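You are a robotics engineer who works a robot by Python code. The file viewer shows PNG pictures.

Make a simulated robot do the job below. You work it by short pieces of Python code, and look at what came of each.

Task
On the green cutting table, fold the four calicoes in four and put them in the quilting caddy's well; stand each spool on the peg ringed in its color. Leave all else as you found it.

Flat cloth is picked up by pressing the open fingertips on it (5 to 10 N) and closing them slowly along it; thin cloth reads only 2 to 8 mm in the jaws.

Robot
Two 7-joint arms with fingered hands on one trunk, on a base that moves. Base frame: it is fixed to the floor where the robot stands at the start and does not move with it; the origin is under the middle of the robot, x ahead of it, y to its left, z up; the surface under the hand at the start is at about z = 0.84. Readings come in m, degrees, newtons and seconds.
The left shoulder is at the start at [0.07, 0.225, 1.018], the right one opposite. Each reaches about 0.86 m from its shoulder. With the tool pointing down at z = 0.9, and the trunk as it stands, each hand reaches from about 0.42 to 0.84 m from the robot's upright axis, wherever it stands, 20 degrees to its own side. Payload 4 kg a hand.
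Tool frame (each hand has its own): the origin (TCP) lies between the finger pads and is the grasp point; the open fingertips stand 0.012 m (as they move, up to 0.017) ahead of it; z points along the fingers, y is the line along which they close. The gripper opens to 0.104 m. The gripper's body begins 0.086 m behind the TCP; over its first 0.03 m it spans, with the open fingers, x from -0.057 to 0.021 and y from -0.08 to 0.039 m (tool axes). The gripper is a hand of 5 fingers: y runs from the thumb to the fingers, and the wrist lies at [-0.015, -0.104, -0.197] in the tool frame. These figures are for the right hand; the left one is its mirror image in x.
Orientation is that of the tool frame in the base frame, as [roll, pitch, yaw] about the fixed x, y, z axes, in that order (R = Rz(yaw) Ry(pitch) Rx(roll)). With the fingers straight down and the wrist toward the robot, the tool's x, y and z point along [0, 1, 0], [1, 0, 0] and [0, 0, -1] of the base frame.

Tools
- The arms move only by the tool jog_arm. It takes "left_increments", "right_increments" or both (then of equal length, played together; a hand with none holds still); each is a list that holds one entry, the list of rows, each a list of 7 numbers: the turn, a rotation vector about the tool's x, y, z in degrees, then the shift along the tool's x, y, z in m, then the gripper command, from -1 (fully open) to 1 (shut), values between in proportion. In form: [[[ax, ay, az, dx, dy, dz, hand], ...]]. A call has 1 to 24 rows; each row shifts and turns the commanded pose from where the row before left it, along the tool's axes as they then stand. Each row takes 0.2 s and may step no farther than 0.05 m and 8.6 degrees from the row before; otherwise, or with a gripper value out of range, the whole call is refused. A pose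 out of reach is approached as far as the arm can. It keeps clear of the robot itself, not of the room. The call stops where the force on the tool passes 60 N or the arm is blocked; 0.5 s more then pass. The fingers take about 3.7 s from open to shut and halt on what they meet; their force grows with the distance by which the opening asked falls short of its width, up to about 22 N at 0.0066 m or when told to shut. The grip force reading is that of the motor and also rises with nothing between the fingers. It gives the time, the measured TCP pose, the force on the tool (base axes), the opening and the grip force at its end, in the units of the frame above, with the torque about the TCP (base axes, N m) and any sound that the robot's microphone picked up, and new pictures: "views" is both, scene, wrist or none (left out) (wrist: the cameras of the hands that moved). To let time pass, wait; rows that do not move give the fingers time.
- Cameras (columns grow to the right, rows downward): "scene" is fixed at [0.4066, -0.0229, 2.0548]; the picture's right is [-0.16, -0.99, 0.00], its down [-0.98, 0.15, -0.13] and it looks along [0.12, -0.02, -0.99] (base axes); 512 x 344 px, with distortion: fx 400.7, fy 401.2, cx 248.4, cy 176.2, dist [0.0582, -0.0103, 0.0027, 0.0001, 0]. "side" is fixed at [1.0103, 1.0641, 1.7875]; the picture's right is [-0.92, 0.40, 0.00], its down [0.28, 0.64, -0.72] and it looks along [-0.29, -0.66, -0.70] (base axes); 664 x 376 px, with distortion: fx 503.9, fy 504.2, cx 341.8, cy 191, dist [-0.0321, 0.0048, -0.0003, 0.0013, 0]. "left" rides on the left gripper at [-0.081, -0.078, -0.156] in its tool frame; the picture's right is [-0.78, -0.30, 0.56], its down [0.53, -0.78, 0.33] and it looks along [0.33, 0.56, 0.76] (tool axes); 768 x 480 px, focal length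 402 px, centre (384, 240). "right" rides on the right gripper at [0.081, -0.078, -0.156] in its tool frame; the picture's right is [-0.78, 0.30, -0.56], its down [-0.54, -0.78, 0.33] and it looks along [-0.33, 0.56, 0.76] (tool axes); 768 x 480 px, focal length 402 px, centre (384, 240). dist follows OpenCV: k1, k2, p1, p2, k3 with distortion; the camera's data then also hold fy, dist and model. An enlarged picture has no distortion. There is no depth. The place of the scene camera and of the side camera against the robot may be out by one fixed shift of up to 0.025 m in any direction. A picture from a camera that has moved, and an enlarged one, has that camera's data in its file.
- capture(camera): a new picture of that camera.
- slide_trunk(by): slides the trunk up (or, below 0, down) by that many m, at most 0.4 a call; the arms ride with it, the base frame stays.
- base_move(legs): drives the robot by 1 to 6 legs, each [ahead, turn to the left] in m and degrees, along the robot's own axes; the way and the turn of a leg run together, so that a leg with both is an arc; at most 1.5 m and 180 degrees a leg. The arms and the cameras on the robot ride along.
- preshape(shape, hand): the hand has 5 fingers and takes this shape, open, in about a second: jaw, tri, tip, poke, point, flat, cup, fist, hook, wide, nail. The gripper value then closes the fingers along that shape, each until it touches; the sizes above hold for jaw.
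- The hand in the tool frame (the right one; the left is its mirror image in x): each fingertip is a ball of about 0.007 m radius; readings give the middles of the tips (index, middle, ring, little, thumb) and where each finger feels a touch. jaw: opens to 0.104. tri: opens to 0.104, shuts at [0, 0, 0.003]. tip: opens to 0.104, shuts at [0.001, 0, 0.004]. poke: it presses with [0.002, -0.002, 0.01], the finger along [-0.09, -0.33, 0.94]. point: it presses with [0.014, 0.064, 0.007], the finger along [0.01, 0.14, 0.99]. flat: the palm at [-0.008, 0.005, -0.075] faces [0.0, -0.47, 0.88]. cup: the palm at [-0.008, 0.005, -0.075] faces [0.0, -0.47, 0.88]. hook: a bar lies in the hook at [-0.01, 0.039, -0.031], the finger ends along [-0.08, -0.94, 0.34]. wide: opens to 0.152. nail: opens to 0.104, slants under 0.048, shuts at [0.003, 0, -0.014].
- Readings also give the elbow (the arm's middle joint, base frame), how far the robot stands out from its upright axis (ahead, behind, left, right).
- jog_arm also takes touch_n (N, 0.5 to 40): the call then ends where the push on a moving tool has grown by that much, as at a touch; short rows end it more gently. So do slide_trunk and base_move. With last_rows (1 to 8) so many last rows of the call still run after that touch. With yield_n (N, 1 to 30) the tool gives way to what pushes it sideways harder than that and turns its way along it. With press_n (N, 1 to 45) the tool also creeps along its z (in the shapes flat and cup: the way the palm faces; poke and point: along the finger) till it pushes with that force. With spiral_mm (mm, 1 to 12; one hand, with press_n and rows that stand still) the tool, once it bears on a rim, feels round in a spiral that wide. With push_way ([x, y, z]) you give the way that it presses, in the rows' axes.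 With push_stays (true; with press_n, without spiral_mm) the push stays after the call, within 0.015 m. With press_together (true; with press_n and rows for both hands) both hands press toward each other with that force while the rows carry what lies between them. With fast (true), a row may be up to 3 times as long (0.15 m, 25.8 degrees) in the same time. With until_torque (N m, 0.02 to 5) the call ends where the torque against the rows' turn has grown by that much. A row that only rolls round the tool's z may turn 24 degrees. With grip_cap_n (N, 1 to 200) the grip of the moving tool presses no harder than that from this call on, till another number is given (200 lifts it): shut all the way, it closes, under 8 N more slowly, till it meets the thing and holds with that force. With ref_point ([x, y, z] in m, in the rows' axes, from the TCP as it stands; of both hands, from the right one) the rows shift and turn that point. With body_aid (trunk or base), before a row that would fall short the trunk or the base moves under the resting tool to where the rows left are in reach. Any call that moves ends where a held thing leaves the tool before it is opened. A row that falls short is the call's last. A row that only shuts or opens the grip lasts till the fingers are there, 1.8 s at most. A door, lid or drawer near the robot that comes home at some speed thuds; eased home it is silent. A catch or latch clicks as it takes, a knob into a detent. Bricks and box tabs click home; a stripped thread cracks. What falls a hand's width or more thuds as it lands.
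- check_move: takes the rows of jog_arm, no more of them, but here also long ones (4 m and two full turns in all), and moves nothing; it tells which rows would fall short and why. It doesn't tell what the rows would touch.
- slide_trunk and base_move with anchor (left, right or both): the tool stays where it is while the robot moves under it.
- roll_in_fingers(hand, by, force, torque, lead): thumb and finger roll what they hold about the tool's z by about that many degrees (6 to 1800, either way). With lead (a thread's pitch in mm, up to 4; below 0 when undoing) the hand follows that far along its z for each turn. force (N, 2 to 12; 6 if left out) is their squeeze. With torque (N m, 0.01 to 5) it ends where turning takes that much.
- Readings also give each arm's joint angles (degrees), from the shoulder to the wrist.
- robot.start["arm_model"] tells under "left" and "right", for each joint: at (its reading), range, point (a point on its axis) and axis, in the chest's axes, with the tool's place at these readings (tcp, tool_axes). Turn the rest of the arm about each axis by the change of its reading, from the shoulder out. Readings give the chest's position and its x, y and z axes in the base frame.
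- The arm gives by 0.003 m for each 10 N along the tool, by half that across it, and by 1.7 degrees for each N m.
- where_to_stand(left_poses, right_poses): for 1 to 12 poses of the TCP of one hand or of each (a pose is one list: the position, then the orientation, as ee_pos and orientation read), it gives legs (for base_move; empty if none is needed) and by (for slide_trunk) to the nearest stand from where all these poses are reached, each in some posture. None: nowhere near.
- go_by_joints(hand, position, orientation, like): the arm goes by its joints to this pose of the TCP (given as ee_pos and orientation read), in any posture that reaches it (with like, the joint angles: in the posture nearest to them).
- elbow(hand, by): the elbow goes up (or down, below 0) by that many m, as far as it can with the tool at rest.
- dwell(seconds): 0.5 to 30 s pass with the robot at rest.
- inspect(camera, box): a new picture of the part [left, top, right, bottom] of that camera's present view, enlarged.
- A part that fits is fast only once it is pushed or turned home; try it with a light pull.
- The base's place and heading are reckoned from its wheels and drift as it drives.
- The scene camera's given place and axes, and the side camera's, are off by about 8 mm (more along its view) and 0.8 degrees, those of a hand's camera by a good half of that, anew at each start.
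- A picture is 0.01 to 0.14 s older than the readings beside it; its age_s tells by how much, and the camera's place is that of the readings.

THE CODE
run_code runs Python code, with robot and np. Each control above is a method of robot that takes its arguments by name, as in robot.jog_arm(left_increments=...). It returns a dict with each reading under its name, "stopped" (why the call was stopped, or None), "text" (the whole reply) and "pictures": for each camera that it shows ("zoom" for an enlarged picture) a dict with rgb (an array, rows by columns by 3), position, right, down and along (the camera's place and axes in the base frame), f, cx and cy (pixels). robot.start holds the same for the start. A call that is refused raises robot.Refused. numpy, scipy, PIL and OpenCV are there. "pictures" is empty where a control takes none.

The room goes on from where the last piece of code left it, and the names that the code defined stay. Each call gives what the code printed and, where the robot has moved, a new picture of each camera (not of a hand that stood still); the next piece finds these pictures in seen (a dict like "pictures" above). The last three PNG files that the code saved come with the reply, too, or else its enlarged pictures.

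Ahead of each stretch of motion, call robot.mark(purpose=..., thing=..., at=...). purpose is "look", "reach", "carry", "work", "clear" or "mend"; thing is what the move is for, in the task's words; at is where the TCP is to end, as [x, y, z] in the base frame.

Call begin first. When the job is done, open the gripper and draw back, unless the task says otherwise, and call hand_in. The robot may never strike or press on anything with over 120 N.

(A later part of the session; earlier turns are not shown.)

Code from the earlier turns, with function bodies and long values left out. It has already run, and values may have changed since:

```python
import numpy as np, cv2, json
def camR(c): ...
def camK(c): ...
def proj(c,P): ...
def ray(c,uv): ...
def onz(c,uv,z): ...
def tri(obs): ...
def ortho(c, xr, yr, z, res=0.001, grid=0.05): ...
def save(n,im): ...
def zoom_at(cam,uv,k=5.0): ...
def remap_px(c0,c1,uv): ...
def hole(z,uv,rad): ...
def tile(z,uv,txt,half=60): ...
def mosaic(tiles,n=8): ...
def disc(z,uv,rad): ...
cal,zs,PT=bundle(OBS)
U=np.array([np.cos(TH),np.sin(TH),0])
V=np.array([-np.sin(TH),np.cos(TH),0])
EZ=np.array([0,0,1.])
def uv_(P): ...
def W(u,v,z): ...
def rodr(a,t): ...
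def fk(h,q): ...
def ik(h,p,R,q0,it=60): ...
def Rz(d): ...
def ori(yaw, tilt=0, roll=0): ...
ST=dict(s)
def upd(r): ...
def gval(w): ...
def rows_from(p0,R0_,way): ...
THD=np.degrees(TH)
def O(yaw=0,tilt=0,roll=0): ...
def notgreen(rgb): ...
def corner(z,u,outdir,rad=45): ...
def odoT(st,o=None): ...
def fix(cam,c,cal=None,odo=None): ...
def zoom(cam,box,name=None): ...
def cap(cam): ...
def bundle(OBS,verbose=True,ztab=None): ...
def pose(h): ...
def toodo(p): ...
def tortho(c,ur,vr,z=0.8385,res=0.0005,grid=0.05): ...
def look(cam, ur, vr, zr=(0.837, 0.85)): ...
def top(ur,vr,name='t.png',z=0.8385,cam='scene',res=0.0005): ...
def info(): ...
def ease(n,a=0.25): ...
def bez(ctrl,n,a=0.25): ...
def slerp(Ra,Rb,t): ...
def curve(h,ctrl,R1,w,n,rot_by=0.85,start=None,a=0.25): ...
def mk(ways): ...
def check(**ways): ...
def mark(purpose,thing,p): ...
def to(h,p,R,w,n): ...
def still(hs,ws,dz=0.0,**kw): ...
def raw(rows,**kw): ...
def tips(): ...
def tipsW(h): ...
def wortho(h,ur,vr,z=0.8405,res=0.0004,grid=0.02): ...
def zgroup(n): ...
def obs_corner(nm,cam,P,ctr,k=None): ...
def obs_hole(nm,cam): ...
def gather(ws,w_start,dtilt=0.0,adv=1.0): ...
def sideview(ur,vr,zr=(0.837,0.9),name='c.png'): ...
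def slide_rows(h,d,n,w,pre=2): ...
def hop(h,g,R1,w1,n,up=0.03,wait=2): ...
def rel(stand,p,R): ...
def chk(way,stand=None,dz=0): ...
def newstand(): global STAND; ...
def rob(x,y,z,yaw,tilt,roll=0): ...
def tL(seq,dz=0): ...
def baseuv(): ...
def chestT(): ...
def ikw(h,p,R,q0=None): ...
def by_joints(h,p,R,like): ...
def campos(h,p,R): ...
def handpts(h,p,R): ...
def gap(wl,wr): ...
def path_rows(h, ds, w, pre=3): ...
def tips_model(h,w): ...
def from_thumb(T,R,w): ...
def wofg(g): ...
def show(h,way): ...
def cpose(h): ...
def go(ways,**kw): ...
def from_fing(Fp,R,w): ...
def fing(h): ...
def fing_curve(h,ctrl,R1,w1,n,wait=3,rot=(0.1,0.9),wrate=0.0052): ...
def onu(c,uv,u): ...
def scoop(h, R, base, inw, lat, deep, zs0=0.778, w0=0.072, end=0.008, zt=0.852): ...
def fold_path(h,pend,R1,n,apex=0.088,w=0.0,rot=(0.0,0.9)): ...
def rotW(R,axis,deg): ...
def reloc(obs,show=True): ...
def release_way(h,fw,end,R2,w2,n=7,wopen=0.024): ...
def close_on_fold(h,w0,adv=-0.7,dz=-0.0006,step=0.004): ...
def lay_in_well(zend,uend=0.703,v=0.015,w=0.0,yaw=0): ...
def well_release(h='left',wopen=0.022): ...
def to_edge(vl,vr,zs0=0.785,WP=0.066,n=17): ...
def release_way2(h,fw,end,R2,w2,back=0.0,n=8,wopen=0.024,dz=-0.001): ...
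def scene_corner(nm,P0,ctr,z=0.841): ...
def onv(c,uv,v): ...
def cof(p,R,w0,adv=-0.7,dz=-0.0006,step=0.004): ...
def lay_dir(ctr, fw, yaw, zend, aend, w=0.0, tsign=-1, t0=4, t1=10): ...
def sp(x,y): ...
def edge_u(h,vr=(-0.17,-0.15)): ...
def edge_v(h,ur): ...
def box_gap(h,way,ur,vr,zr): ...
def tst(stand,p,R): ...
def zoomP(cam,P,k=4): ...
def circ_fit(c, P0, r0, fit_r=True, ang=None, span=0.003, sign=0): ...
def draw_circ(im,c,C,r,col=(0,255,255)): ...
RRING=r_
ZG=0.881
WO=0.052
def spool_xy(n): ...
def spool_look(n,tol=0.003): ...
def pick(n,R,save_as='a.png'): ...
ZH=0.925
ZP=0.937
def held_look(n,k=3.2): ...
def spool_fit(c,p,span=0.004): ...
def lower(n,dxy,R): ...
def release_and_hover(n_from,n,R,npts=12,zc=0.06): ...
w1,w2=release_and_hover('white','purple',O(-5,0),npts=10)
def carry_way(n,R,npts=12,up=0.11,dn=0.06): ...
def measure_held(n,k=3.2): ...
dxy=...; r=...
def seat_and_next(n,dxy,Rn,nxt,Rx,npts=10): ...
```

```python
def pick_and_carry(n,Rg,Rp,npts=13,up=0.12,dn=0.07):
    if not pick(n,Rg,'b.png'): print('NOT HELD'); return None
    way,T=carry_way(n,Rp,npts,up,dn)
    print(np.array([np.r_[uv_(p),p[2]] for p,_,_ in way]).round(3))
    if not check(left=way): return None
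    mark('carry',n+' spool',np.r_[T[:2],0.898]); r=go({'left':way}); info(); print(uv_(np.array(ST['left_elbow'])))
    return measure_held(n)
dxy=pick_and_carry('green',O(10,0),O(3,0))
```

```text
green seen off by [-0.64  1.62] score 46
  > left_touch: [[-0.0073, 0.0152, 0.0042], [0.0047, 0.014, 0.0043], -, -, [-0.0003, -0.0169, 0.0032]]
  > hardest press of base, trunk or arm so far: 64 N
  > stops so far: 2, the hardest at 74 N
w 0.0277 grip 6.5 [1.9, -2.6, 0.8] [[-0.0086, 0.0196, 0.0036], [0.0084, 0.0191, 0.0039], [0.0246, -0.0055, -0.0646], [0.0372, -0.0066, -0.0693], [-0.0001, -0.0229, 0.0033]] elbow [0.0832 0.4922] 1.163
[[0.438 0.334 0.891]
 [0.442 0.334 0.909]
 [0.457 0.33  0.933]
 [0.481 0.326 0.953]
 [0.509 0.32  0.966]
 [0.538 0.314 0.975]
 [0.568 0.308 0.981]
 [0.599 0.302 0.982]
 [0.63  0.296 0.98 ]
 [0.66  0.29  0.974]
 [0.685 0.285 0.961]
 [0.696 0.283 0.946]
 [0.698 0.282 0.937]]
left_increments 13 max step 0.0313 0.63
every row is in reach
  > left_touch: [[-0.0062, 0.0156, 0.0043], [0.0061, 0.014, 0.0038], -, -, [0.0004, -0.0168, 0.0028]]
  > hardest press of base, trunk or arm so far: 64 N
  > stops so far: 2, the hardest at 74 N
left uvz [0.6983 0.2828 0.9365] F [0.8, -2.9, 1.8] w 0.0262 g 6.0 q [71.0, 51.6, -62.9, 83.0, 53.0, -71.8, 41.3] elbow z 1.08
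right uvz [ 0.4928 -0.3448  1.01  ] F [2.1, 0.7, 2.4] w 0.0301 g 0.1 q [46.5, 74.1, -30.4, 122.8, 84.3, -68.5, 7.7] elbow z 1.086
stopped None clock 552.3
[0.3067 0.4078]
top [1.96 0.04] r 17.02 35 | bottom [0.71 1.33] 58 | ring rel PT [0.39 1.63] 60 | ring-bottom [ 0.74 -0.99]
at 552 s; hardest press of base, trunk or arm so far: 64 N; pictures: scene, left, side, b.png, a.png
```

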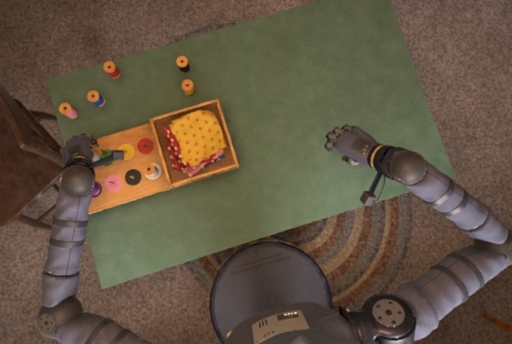

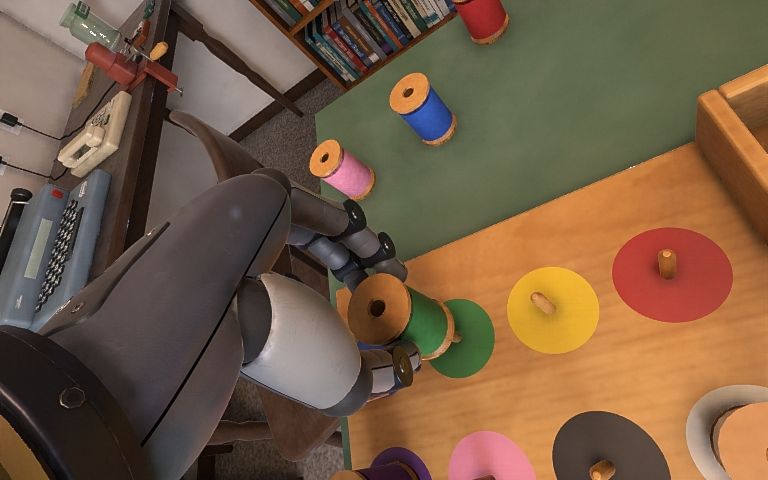

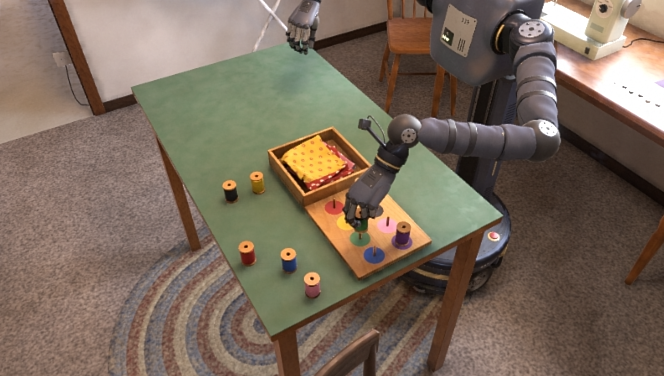

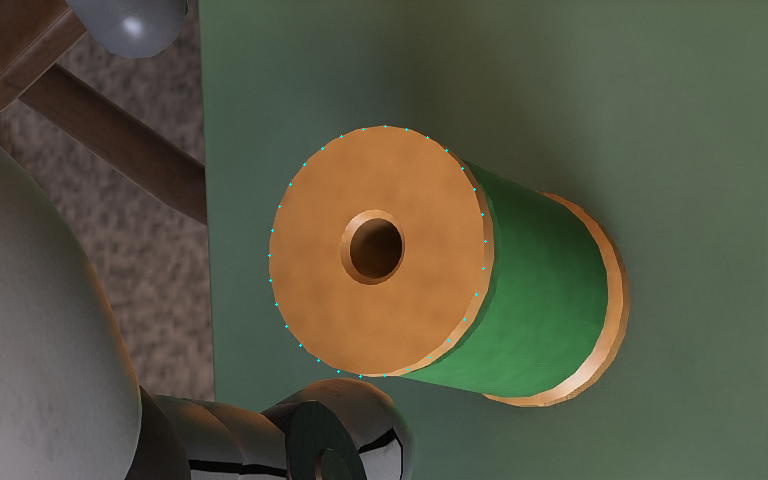

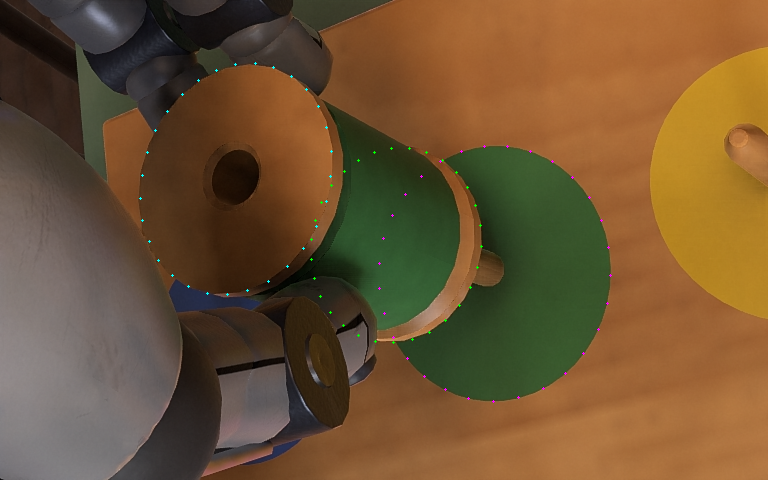

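```python
ok=lower('green',dxy*0.6,O(3,0))
print(baseuv(), THD, ST['robot x, y, heading'])
print({k:v for k,v in ST.items() if 'stand' in k or 'chest' in k or 'out' in k})
```

```text
> left_touch: [[-0.0069, 0.0144, 0.0049], [0.0059, 0.0133, 0.0043], -, -, [0.0004, -0.0169, 0.0025]]
  > hardest press of base, trunk or arm so far: 64 N
  > stops so far: 2, the hardest at 74 N
z 0.8979 F [0.3, -1.6, 1.1] w 0.0268 stopped None
(array([ 0.0253, -0.0626]), np.float64(-1.2990796765619717)) 7.869383083939362 [0.0298, -0.0598, 7.1]
{'stands out': [0.72, 0.27, 0.55, 0.62], 'chest position': [0.0299, -0.0573, 1.1464], 'chest axes': [[0.992, 0.126, 0.0002], [-0.126, 0.992, -0.0004], [-0.0002, 0.0003, 1.0]], "left joints allow a turn about the tool's z of": [90.0, -110.0], "right joints allow a turn about the tool's z of": [150.0, -180.0]}
at 554 s; hardest press of base, trunk or arm so far: 64 N; pictures: scene, left, side
```

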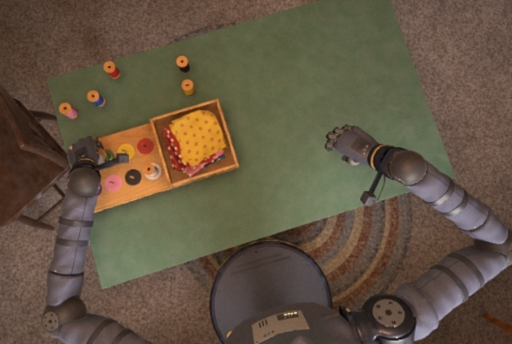

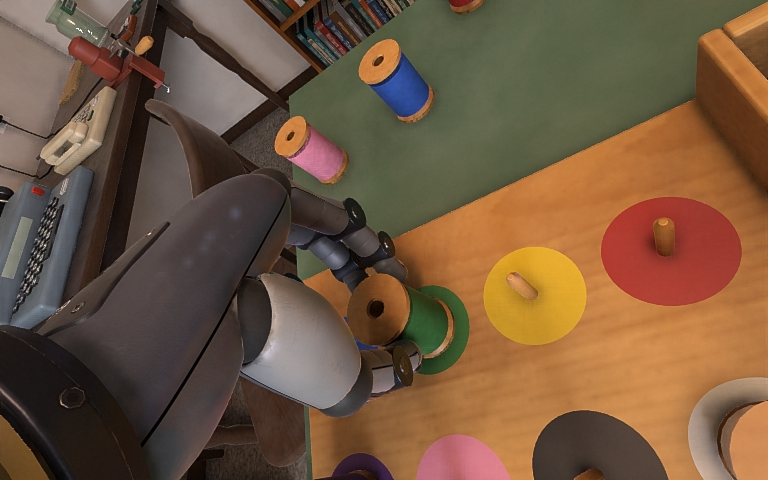

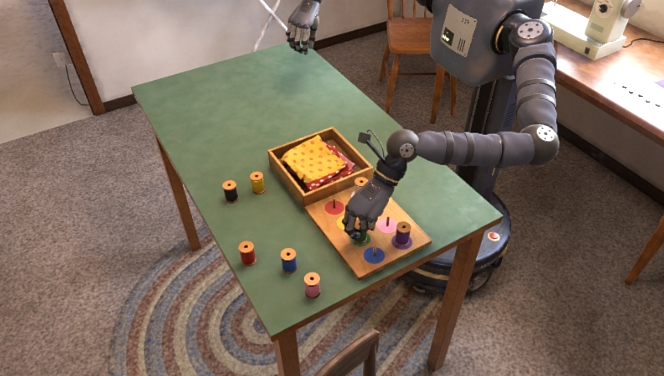

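```python
YAW={'pink':15,'blue':8,'red':2,'yellow':-16,'black':-15}
YP={'pink':10,'blue':10,'red':0,'yellow':0,'black':0}
for su in (0.15,0.158):
    st=(su,-0.0655,-1.3); print('stand',st)
    for n in ['pink','blue','red','yellow','black']:
        h=PT['h_'+n]; d=PT['d_'+n]; Rg=O(YAW[n],0); Rp=O(YP[n],0)
        way=[(np.r_[h[:2],0.95],Rg),(np.r_[h[:2],ZH],Rg),(np.r_[h[:2],ZG],Rg),(np.r_[h[:2],0.94],Rg),(np.r_[(h[:2]+d[:2])/2,0.985],Rg),(np.r_[d[:2],0.95],Rp),(np.r_[d[:2],0.897],Rp)]
        print(n,chk({'left':way},st)[:260])
```

```text
stand (0.15, -0.0655, -1.3)
pink every row is in reach
blue every row is in reach
red every row is in reach
yellow every row is in reach
black every row is in reach
stand (0.158, -0.0655, -1.3)
pink every row is in reach
blue every row is in reach
red every row is in reach
yellow every row is in reach
black every row is in reach
at 554 s; hardest press of base, trunk or arm so far: 64 N; pictures: scene, side
```

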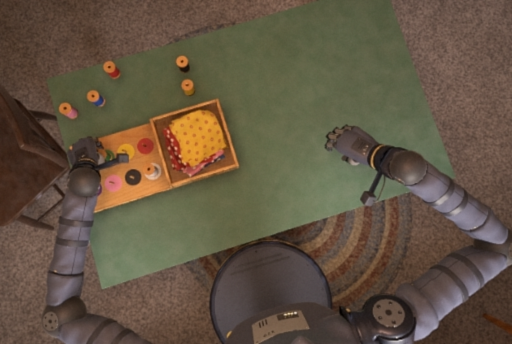

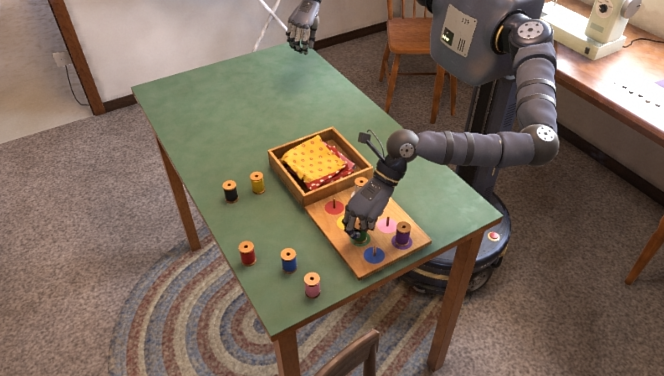

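```python
p0,R0=cpose('left')
w1=[(p0,R0,gval(WO)),(p0+EZ*0.008,R0,gval(WO)),(p0+EZ*0.024,R0,gval(WO))]
Q=W(0.866-0.127,0.349,0.962)
w2=curve('left',[w1[-1][0]+EZ*0.04,Q],O(15,0),WO,5,start=(w1[-1][0],R0),a=0.15)
if check(left=w1+w2):
    mark('clear','green spool',Q); r=go({'left':w1+w2}); info()
    if not r['stopped']:
        mark('reach','pink spool',np.r_[PT['h_pink'][:2],ZG])
        r=upd(robot.base_move(legs=[[0.127,0]])); print(r['stopped'],r['text'][:300]); newstand(); print(baseuv()); info(); print(uv_(np.array(ST['left_elbow'])),uv_(np.array(ST['right_elbow'])))
```

```text
left_increments 8 max step 0.0211 5.38
every row is in reach
  > hardest press of base, trunk or arm so far: 64 N
  > stops so far: 2, the hardest at 74 N
left uvz [0.7389 0.3489 0.9616] F [0.3, -3.5, -0.1] w 0.0517 g 0.0 q [77.0, 44.8, -62.9, 65.2, 45.3, -78.2, 51.1] elbow z 1.096
right uvz [ 0.4927 -0.3447  1.0101] F [2.3, 0.6, 2.6] w 0.0301 g 0.0 q [46.4, 74.2, -30.4, 122.8, 84.2, -68.5, 7.7] elbow z 1.086
stopped None clock 557.5
None clock: 559.5
left_ee_pos: [0.8016, 0.4674, 0.9619]
left_orientation: [179.9, 0.0, 131.9]
left_contact_force: [0.0, -0.6, -0.7]
left_ft_torque: [0.22, 0.1, -0.08]
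left_width: 0.0517
left_grip_force: 0.0
left_shape: tri
left_fingertips: [[-0.0083, 0.0327, 0.0038], [0.0079, 0.0328, 0.0045], [0.0253, -0
(array([ 0.1541, -0.0651]), np.float64(-1.0990796765619715))
left uvz [0.8659 0.3463 0.9619] F [0.0, -0.6, -0.7] w 0.0517 g 0.0 q [77.0, 44.8, -63.0, 65.3, 45.2, -78.2, 51.2] elbow z 1.096
right uvz [ 0.62   -0.3474  1.0101] F [1.5, 0.1, 1.7] w 0.0301 g 0.0 q [46.4, 74.1, -30.4, 122.8, 84.2, -68.5, 7.7] elbow z 1.086
stopped None clock 559.5
[0.4662 0.3787] [ 0.2982 -0.6035]
at 559 s; hardest press of base, trunk or arm so far: 64 N; pictures: scene, right, left, side
```

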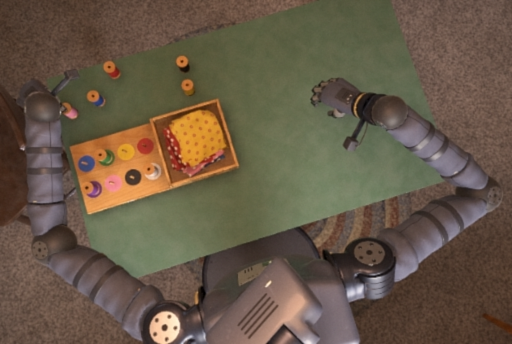

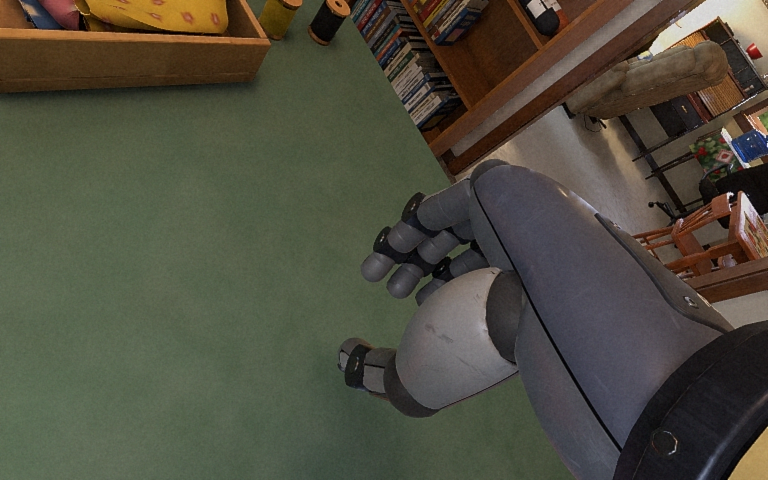

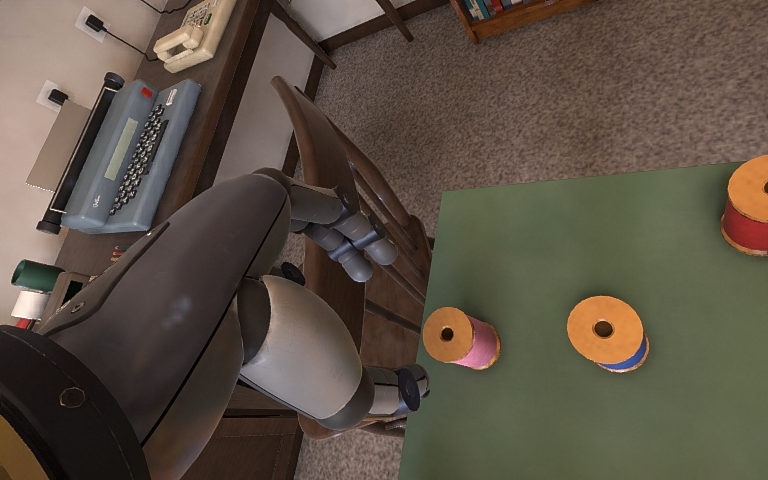

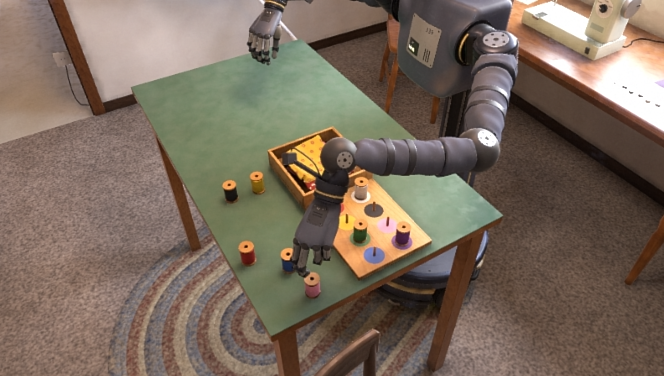

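```python
obs=[]
for n in ('pink','blue'):
    z,c=zoomP('left',PT['h_'+n],4); C,r_,s=circ_fit(c,PT['h_'+n],0.017,sign=1,fit_r=True,span=0.006)
    print(n,(uv_(C-PT['h_'+n])*1000).round(2),round(r_*1000,2),round(s)); obs.append(('h_'+n,'left',z,proj(c,C)[0]))
reloc(obs); print(baseuv()); info()
```

```text
pink [1.82 2.95] 17.03 47
blue [1.91 2.73] 17.12 60
odo change mm/deg [-1.71 -2.66 -0.03] res mm [ 0.1  0.  -0.1  0. ]
(array([ 0.1521, -0.0675]), np.float64(-1.131663059452138))
left uvz [0.864  0.3435 0.9619] F [0.0, -0.6, -0.7] w 0.0517 g 0.0 q [77.0, 44.8, -63.0, 65.3, 45.2, -78.2, 51.2] elbow z 1.096
right uvz [ 0.6178 -0.35    1.0101] F [1.5, 0.1, 1.7] w 0.0301 g 0.0 q [46.4, 74.1, -30.4, 122.8, 84.2, -68.5, 7.7] elbow z 1.086
stopped None clock 559.5
at 559 s; hardest press of base, trunk or arm so far: 64 N; pictures: m.png
```

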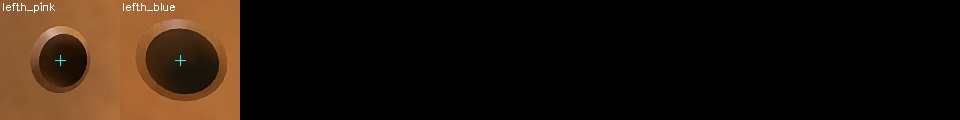

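```python
dxy=pick_and_carry('pink',O(15,0),O(5,0),13,0.12,0.085)
```

```text
pink seen off by [-0.04  0.2 ] score 47
  > left_touch: [[-0.008, 0.0157, 0.0045], [0.0061, 0.0139, 0.0038], -, -, [-0.0012, -0.0172, 0.0023]]
  > hardest press of base, trunk or arm so far: 64 N
  > stops so far: 2, the hardest at 74 N
w 0.0279 grip 9.0 [-0.4, -0.9, 2.0] [[-0.0092, 0.0199, 0.0042], [0.0085, 0.0188, 0.0043], [0.0245, -0.0067, -0.064], [0.0359, -0.0072, -0.0692], [-0.0002, -0.0213, 0.0022]] elbow [0.4616 0.3743] 1.061
[[0.866 0.347 0.889]
 [0.862 0.346 0.908]
 [0.848 0.342 0.933]
 [0.825 0.336 0.953]
 [0.799 0.329 0.969]
 [0.77  0.322 0.979]
 [0.741 0.314 0.986]
 [0.71  0.306 0.988]
 [0.68  0.299 0.986]
 [0.651 0.291 0.979]
 [0.628 0.285 0.963]
 [0.619 0.283 0.946]
 [0.618 0.282 0.937]]
left_increments 13 max step 0.0313 0.9
every row is in reach
  > left_touch: [[-0.0072, 0.0158, 0.0036], [0.006, 0.0139, 0.0034], -, -, [0.0004, -0.0177, 0.0034]]
  > hardest press of base, trunk or arm so far: 64 N
  > stops so far: 2, the hardest at 74 N
left uvz [0.6178 0.2827 0.9387] F [1.1, -0.7, -0.3] w 0.0268 g 8.9 q [59.7, 80.0, -59.3, 130.0, 51.8, -83.1, 74.2] elbow z 1.114
right uvz [ 0.6184 -0.3498  1.0099] F [2.2, 0.7, 2.2] w 0.0301 g 0.1 q [46.5, 74.1, -30.4, 122.8, 84.3, -68.5, 7.7] elbow z 1.086
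stopped None clock 565.7
[0.2949 0.4832]
top [2.56 2.33] r 17.02 38 | bottom [1.71 1.26] 49 | ring rel PT [-0.38 -0.29] 50 | ring-bottom [-0.55 -2.79]
at 566 s; hardest press of base, trunk or arm so far: 64 N; pictures: scene, left, side, b.png, a.png
```

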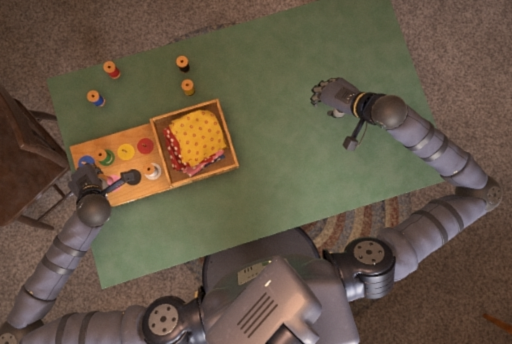

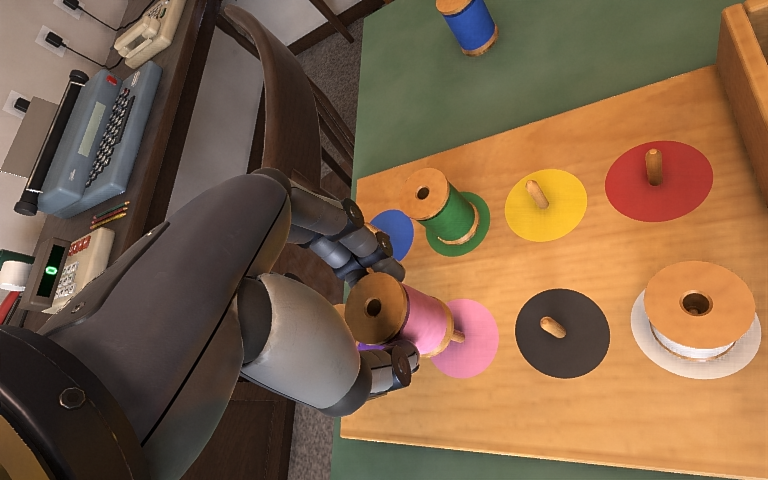

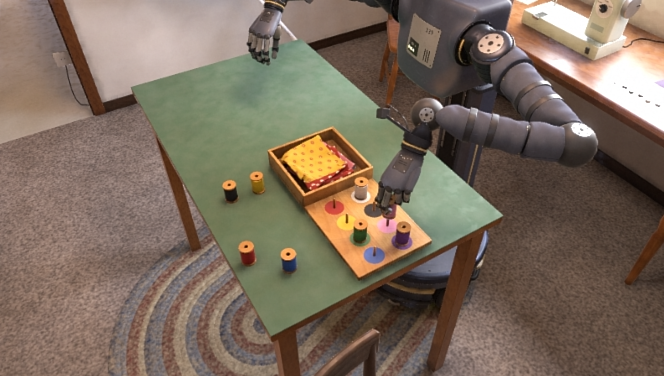

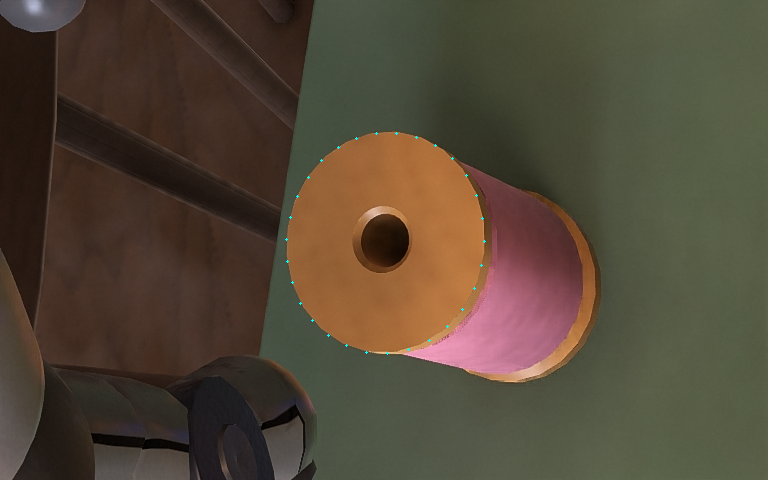

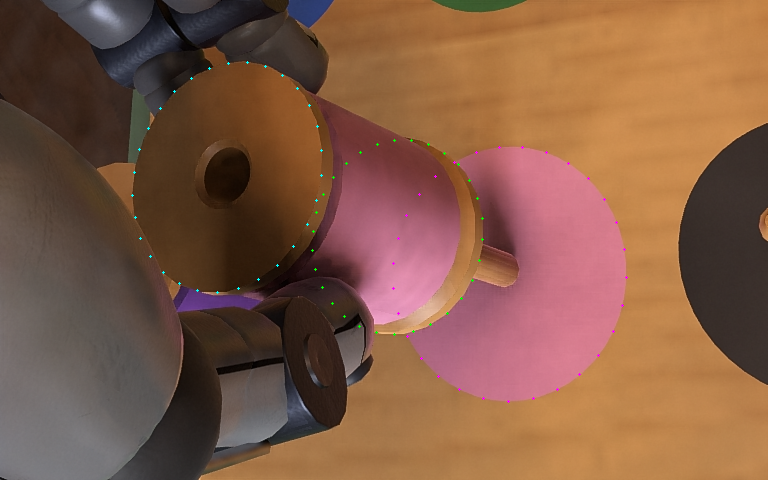

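```python
seat_and_next('pink',dxy*1.08,O(5,0),'blue',O(8,0),11)
```

```text
> left_touch: [[-0.0087, 0.015, 0.0042], [0.0061, 0.0134, 0.0041], -, -, [-0.0003, -0.0169, 0.003]]
  > hardest press of base, trunk or arm so far: 64 N
  > stops so far: 2, the hardest at 74 N
z 0.8972 F [-0.3, -2.1, 1.6] w 0.0268 stopped None
left_increments 14 max step 0.0298 0.32
every row is in reach
  > hardest press of base, trunk or arm so far: 64 N
  > stops so far: 2, the hardest at 74 N
0.0517 [1.3, -1.6, -3.1] None
  > hardest press of base, trunk or arm so far: 64 N
  > stops so far: 2, the hardest at 74 N
left uvz [0.8795 0.2602 0.9247] F [-0.7, -2.2, 0.1] w 0.0517 g 0.1 q [74.0, 37.5, -64.0, 65.7, 42.8, -76.2, 52.7] elbow z 1.076
right uvz [ 0.6182 -0.3497  1.0101] F [2.2, 0.6, 1.5] w 0.0301 g 0.1 q [46.4, 74.2, -30.4, 122.9, 84.2, -68.4, 7.7] elbow z 1.087
stopped None clock 572.6
[0.4889 0.3453]
blue [0.02 0.02] 37.00850349894097
at 573 s; hardest press of base, trunk or arm so far: 64 N; pictures: scene, left, side, a.png
```

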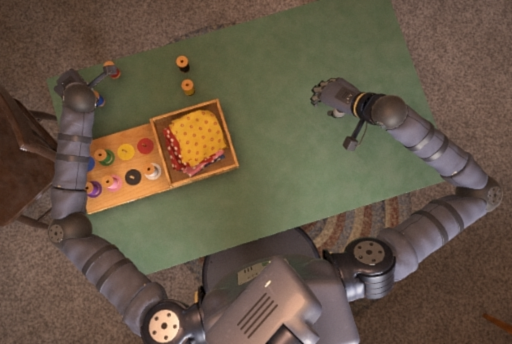

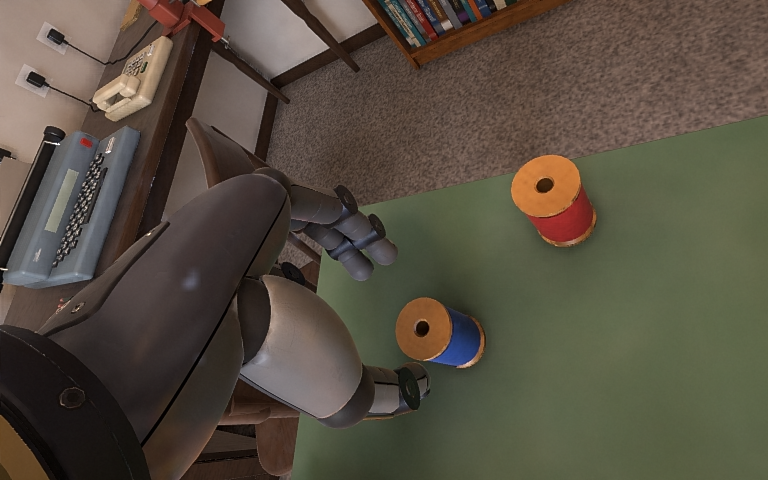

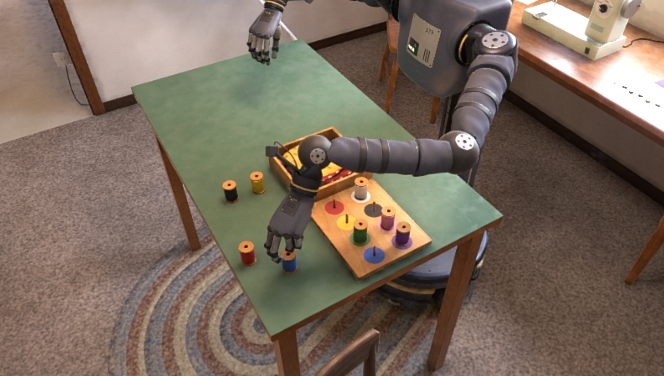

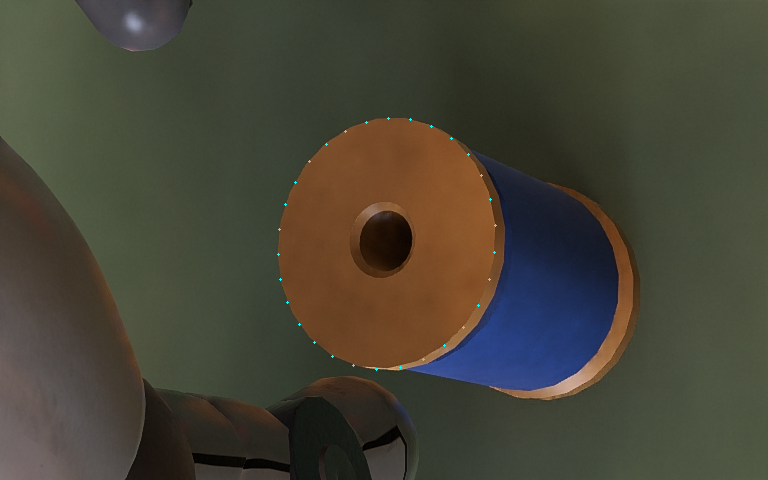

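```python
WR=0.046
def carry_way(n,R,npts=12,up=0.11,dn=0.06):
    p0,R0=cpose('left'); T=np.r_[(PT['d_'+n]-U*0.002-V*0.0008)[:2],ZP]
    return curve('left',[p0+EZ*up,T+EZ*dn,T],R,0.02,npts),T
def release_and_hover(n_from,n,R,npts=12,zc=0.06):
    p0,R0=cpose('left'); H=np.r_[PT['h_'+n][:2],ZH]
    w1=[(p0,R0,gval(WR)),(p0+EZ*0.008,R0,gval(WR)),(p0+EZ*0.024,R0,gval(WR))]
    p1=w1[-1][0]
    return w1,curve('left',[p1+EZ*zc,H+EZ*zc,H],R,WO,npts,start=(p1,R0),a=0.15)
def seat_and_next(n,dxy,Rn,nxt,Rx,npts=10):
    if not lower(n,dxy,Rn): print('NOT SEATED'); return False
    w1,w2=release_and_hover(n,nxt,Rx,npts=npts)
    if not check(left=w1+w2): return False
    mark('clear',n+' spool',w1[-1][0]); r=go({'left':w1}); print(ST['left_width'],ST['left_contact_force'],r['stopped'])
    if r['stopped'] or ST['left_width']<0.041: return False
    mark('reach',nxt+' spool',np.r_[PT['h_'+nxt][:2],ZG]); r=go({'left':w2}); info(); print(uv_(np.array(ST['left_elbow'])))
    C,s,im=spool_look(nxt); print(nxt,(uv_(C-PT['h_'+nxt])*1000).round(2),s); save('a.png',im); return True
dxy=pick_and_carry('blue',O(8,0),O(8,0),11,0.12,0.06)
```

```text
blue seen off by [0.01 0.01] score 39
  > left_touch: [[-0.0083, 0.0149, 0.0038], [0.0077, 0.0149, 0.0034], -, -, [0.0017, -0.0168, 0.0032]]
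  > hardest press of base, trunk or arm so far: 64 N
  > stops so far: 2, the hardest at 74 N
w 0.0266 grip 9.0 [0.2, -1.1, 1.3] [[-0.0087, 0.0186, 0.0038], [0.0092, 0.0203, 0.004], [0.0255, -0.006, -0.0644], [0.0363, -0.0081, -0.0691], [0.0002, -0.0217, 0.0027]] elbow [0.4831 0.3471] 1.059
[[0.879 0.261 0.891]
 [0.875 0.263 0.911]
 [0.861 0.268 0.937]
 [0.841 0.277 0.956]
 [0.817 0.288 0.969]
 [0.79  0.3   0.976]
 [0.763 0.312 0.978]
 [0.736 0.324 0.974]
 [0.711 0.335 0.962]
 [0.699 0.34  0.947]
 [0.697 0.341 0.937]]
left_increments 11 max step 0.0297 0.02
every row is in reach
  > left_touch: [[-0.0064, 0.0158, 0.0041], [0.0079, 0.0153, 0.0045], -, -, [0.0003, -0.0165, 0.0031]]
  > hardest press of base, trunk or arm so far: 64 N
  > stops so far: 2, the hardest at 74 N
left uvz [0.6972 0.3407 0.9364] F [-0.1, -1.1, 0.7] w 0.0264 g 8.6 q [62.3, 74.0, -59.9, 110.1, 51.4, -77.9, 63.5] elbow z 1.101
right uvz [ 0.6184 -0.3497  1.0099] F [1.8, 0.4, 1.9] w 0.0301 g 0.0 q [46.5, 74.1, -30.4, 122.8, 84.3, -68.5, 7.7] elbow z 1.086
stopped None clock 578.4
[0.3248 0.473 ]
top [2.41 1.91] r 17.01 30 | bottom [2.48 1.72] 57 | ring rel PT [-0.24 -0.45] 59 | ring-bottom [-0.61 -1.34]
at 578 s; hardest press of base, trunk or arm so far: 64 N; pictures: scene, left, side, b.png, a.png
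```

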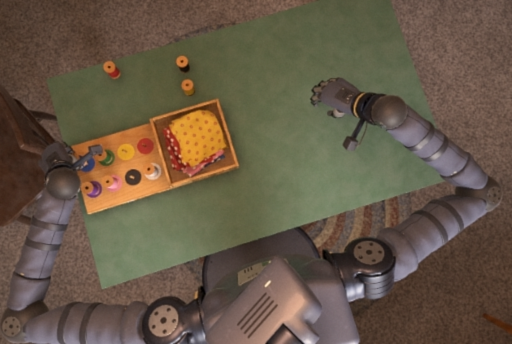

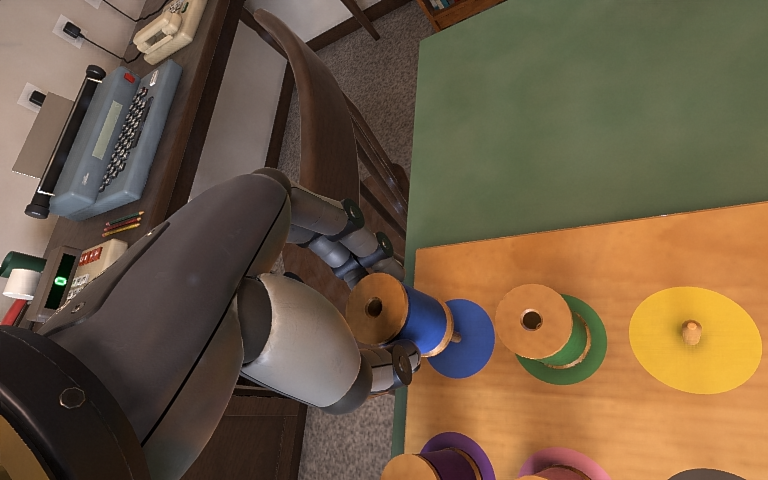

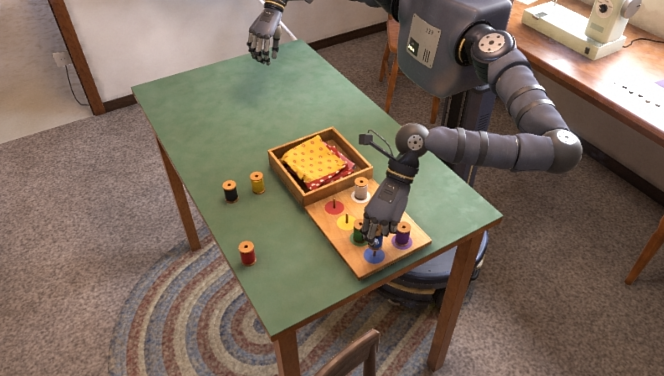

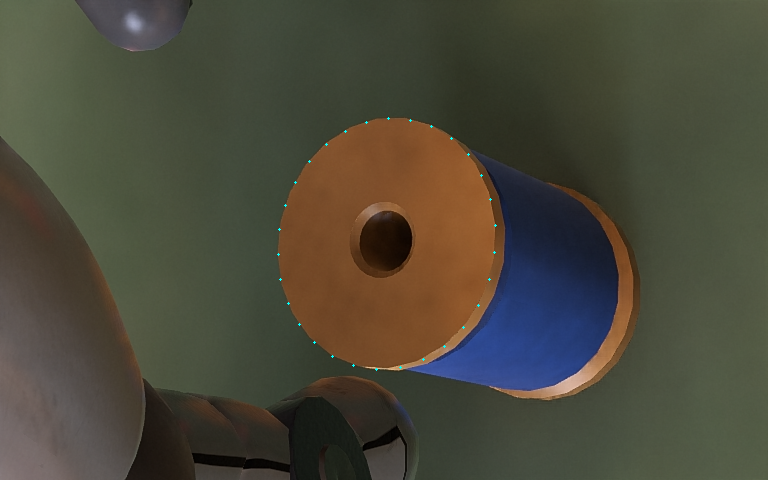

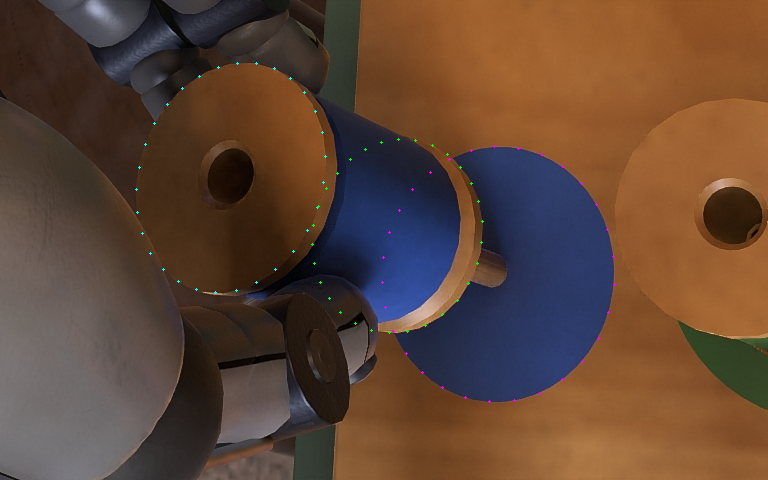

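```python
seat_and_next('blue',dxy,O(8,0),'red',O(2,0),12)
```

```text
> left_touch: [[-0.007, 0.0144, 0.0043], [0.0074, 0.0153, 0.0033], -, -, [0.0007, -0.0166, 0.0031]]
  > hardest press of base, trunk or arm so far: 64 N
  > stops so far: 2, the hardest at 74 N
z 0.8976 F [2.2, -1.7, -0.6] w 0.0264 stopped None
left_increments 15 max step 0.0301 0.59
every row is in reach
  > hardest press of base, trunk or arm so far: 64 N
  > stops so far: 2, the hardest at 74 N
0.0451 [0.7, -1.3, -1.5] None
  > hardest press of base, trunk or arm so far: 64 N
  > stops so far: 2, the hardest at 74 N
left uvz [0.9517 0.1921 0.9254] F [0.1, -2.1, 0.5] w 0.0508 g 0.1 q [80.8, 17.5, -64.6, 34.5, 44.1, -65.4, 39.4] elbow z 1.099
right uvz [ 0.6184 -0.3497  1.0099] F [2.7, 0.1, 1.6] w 0.0301 g 0.1 q [46.6, 74.1, -30.4, 122.8, 84.3, -68.6, 7.7] elbow z 1.086
stopped None clock 585.4
[0.54   0.2403]
red [ 0.29 -0.24] 31.16214924494802
at 585 s; hardest press of base, trunk or arm so far: 64 N; pictures: scene, left, side, a.png
```

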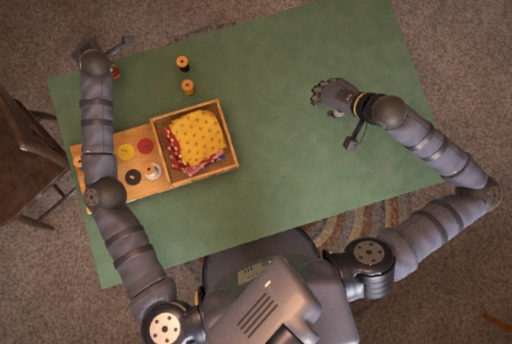

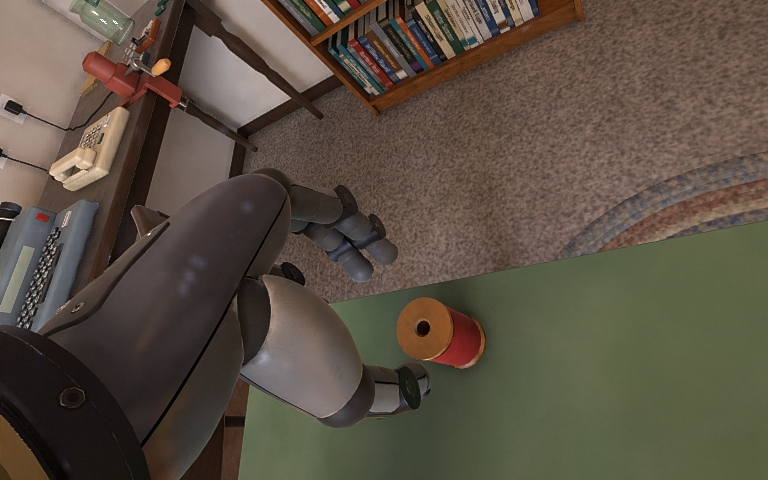

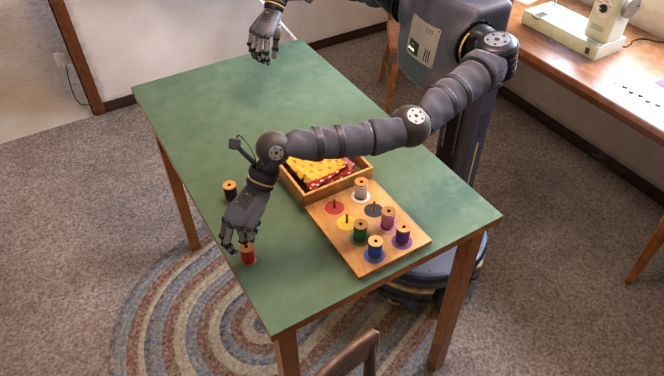

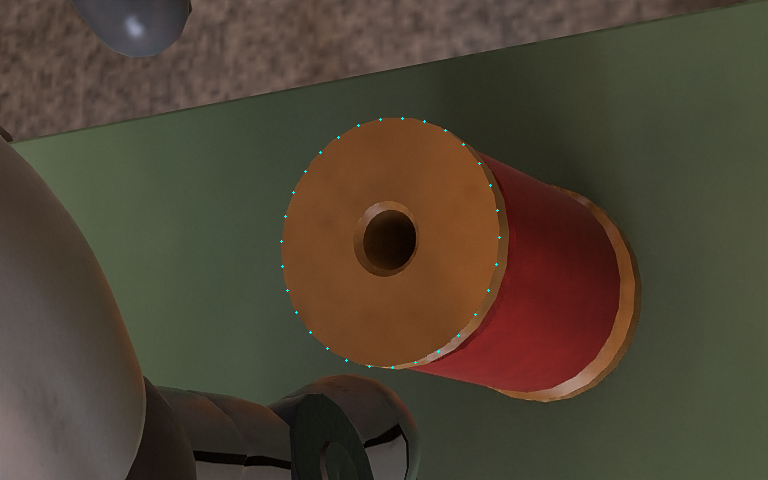

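```python
def carry_way(n,R,npts=12,up=0.11,dn=0.06):
    p0,R0=cpose('left'); T=np.r_[(PT['d_'+n]-U*0.0024-V*0.0016)[:2],ZP]
    return curve('left',[p0+EZ*up,T+EZ*dn,T],R,0.02,npts),T
dxy=pick_and_carry('red',O(2,0),O(0,0),12,0.10,0.06)
```

```text
red seen off by [ 0.28 -0.23] score 33
  > left_touch: [[-0.0081, 0.0153, 0.004], [0.006, 0.0137, 0.0043], -, -, [-0.0002, -0.0162, 0.0027]]
  > hardest press of base, trunk or arm so far: 64 N
  > stops so far: 2, the hardest at 74 N
w 0.0262 grip 6.6 [-0.1, -0.6, 0.2] [[-0.0097, 0.0197, 0.0037], [0.0083, 0.0192, 0.0035], [0.0248, -0.0054, -0.0644], [0.0359, -0.0072, -0.069], [-0.0001, -0.0213, 0.0034]] elbow [0.5382 0.2345] 1.079
[[0.951 0.192 0.891]
 [0.944 0.191 0.91 ]
 [0.923 0.188 0.933]
 [0.896 0.185 0.949]
 [0.867 0.181 0.96 ]
 [0.837 0.177 0.967]
 [0.806 0.173 0.971]
 [0.775 0.169 0.972]
 [0.743 0.166 0.969]
 [0.714 0.162 0.96 ]
 [0.699 0.16  0.947]
 [0.697 0.16  0.937]]
left_increments 12 max step 0.0314 0.22
every row is in reach
  > left_touch: [[-0.0089, 0.0151, 0.0048], [0.0058, 0.0138, 0.0045], -, -, [-0.0011, -0.0163, 0.0027]]
  > hardest press of base, trunk or arm so far: 64 N
  > stops so far: 2, the hardest at 74 N
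left uvz [0.697 0.16  0.937] F [-0.4, -0.7, 0.3] w 0.0264 g 6.4 q [67.1, 51.8, -64.4, 117.2, 44.4, -94.5, 75.3] elbow z 1.066
right uvz [ 0.6184 -0.3497  1.0097] F [3.2, -0.2, 1.4] w 0.0301 g 0.0 q [46.4, 74.2, -30.4, 122.8, 84.2, -68.4, 7.7] elbow z 1.087
stopped None clock 591.3
[0.4289 0.4081]
top [3.1  0.35] r 16.87 42 | bottom [ 2.09 -0.21] 46 | ring rel PT [ 0.19 -0.24] 42 | ring-bottom [0.37 1.23]
at 591 s; hardest press of base, trunk or arm so far: 64 N; pictures: scene, left, side, b.png, a.png
```

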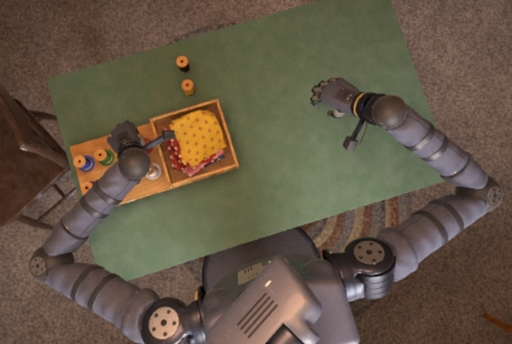

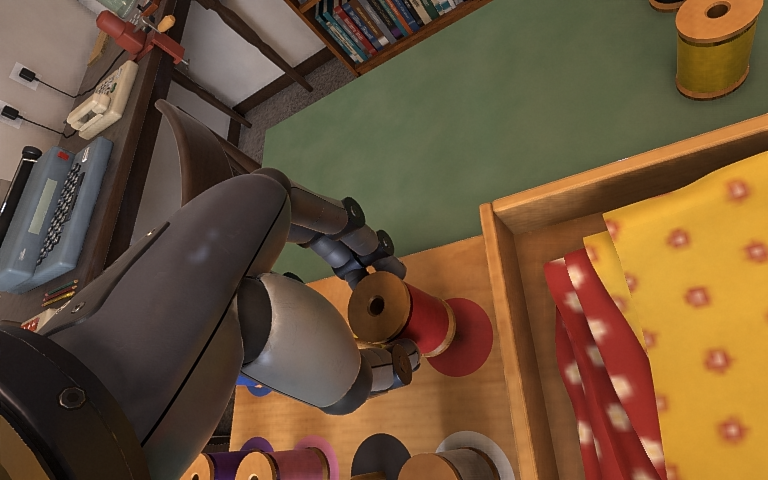

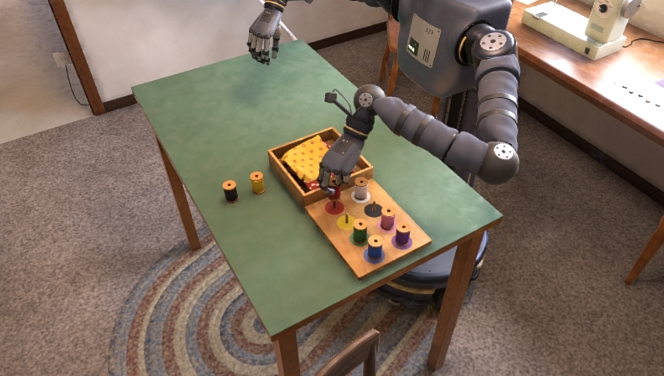

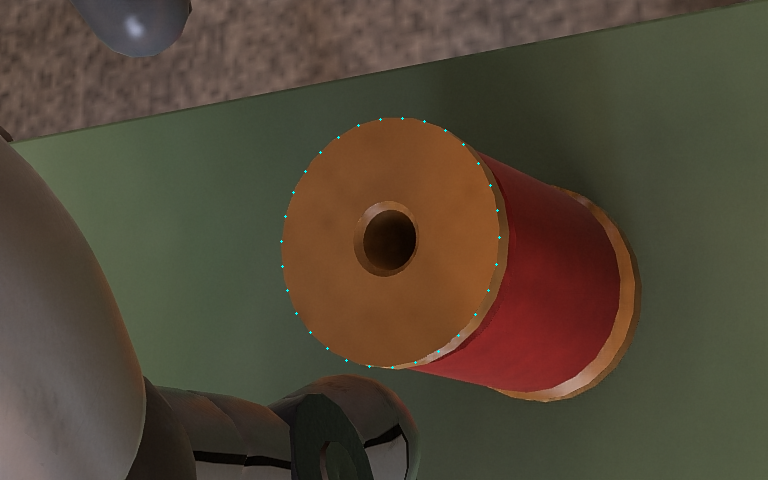

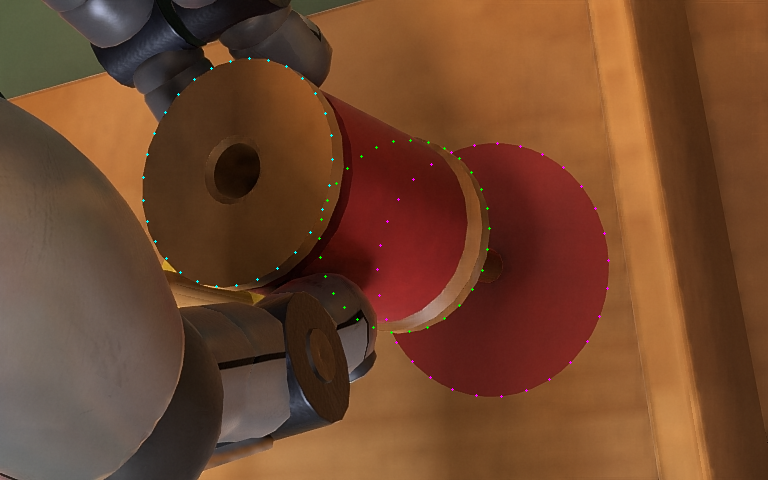

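```python
h=PT['h_yellow']; Rg=O(-38,0)
t=chk({'left':[(np.r_[h[:2],0.96],Rg),(np.r_[h[:2],ZH],Rg),(np.r_[h[:2],ZG],Rg)]}); print(t)
if 'every row is in reach' in t: seat_and_next('red',dxy*0.85,O(0,0),'yellow',Rg,10)
```

```text
every row is in reach
  > left_touch: [[-0.0091, 0.0144, 0.0044], [0.0053, 0.0137, 0.0043], -, -, [-0.0015, -0.0168, 0.0026]]
  > hardest press of base, trunk or arm so far: 64 N
  > stops so far: 2, the hardest at 74 N
z 0.8977 F [-0.8, -2.3, 2.4] w 0.0275 stopped None
left_increments 13 max step 0.0285 4.47
every row is in reach
  > hardest press of base, trunk or arm so far: 64 N
  > stops so far: 2, the hardest at 74 N
0.0455 [-0.1, -2.4, -4.5] None
  > hardest press of base, trunk or arm so far: 64 N
  > stops so far: 2, the hardest at 74 N
left uvz [ 0.8318 -0.0127  0.925 ] F [0.3, -1.1, -1.3] w 0.0506 g 0.0 q [74.2, 22.5, -68.3, 76.7, 52.3, -69.5, 32.9] elbow z 1.064
right uvz [ 0.6184 -0.3497  1.0101] F [2.0, -0.8, 1.9] w 0.0301 g 0.0 q [46.5, 74.1, -30.4, 122.8, 84.3, -68.5, 7.7] elbow z 1.086
stopped None clock 597.7
[0.5256 0.2676]
yellow [ 0.8  -1.61] 51.69246153874438
at 598 s; hardest press of base, trunk or arm so far: 64 N; pictures: scene, left, side, a.png
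```

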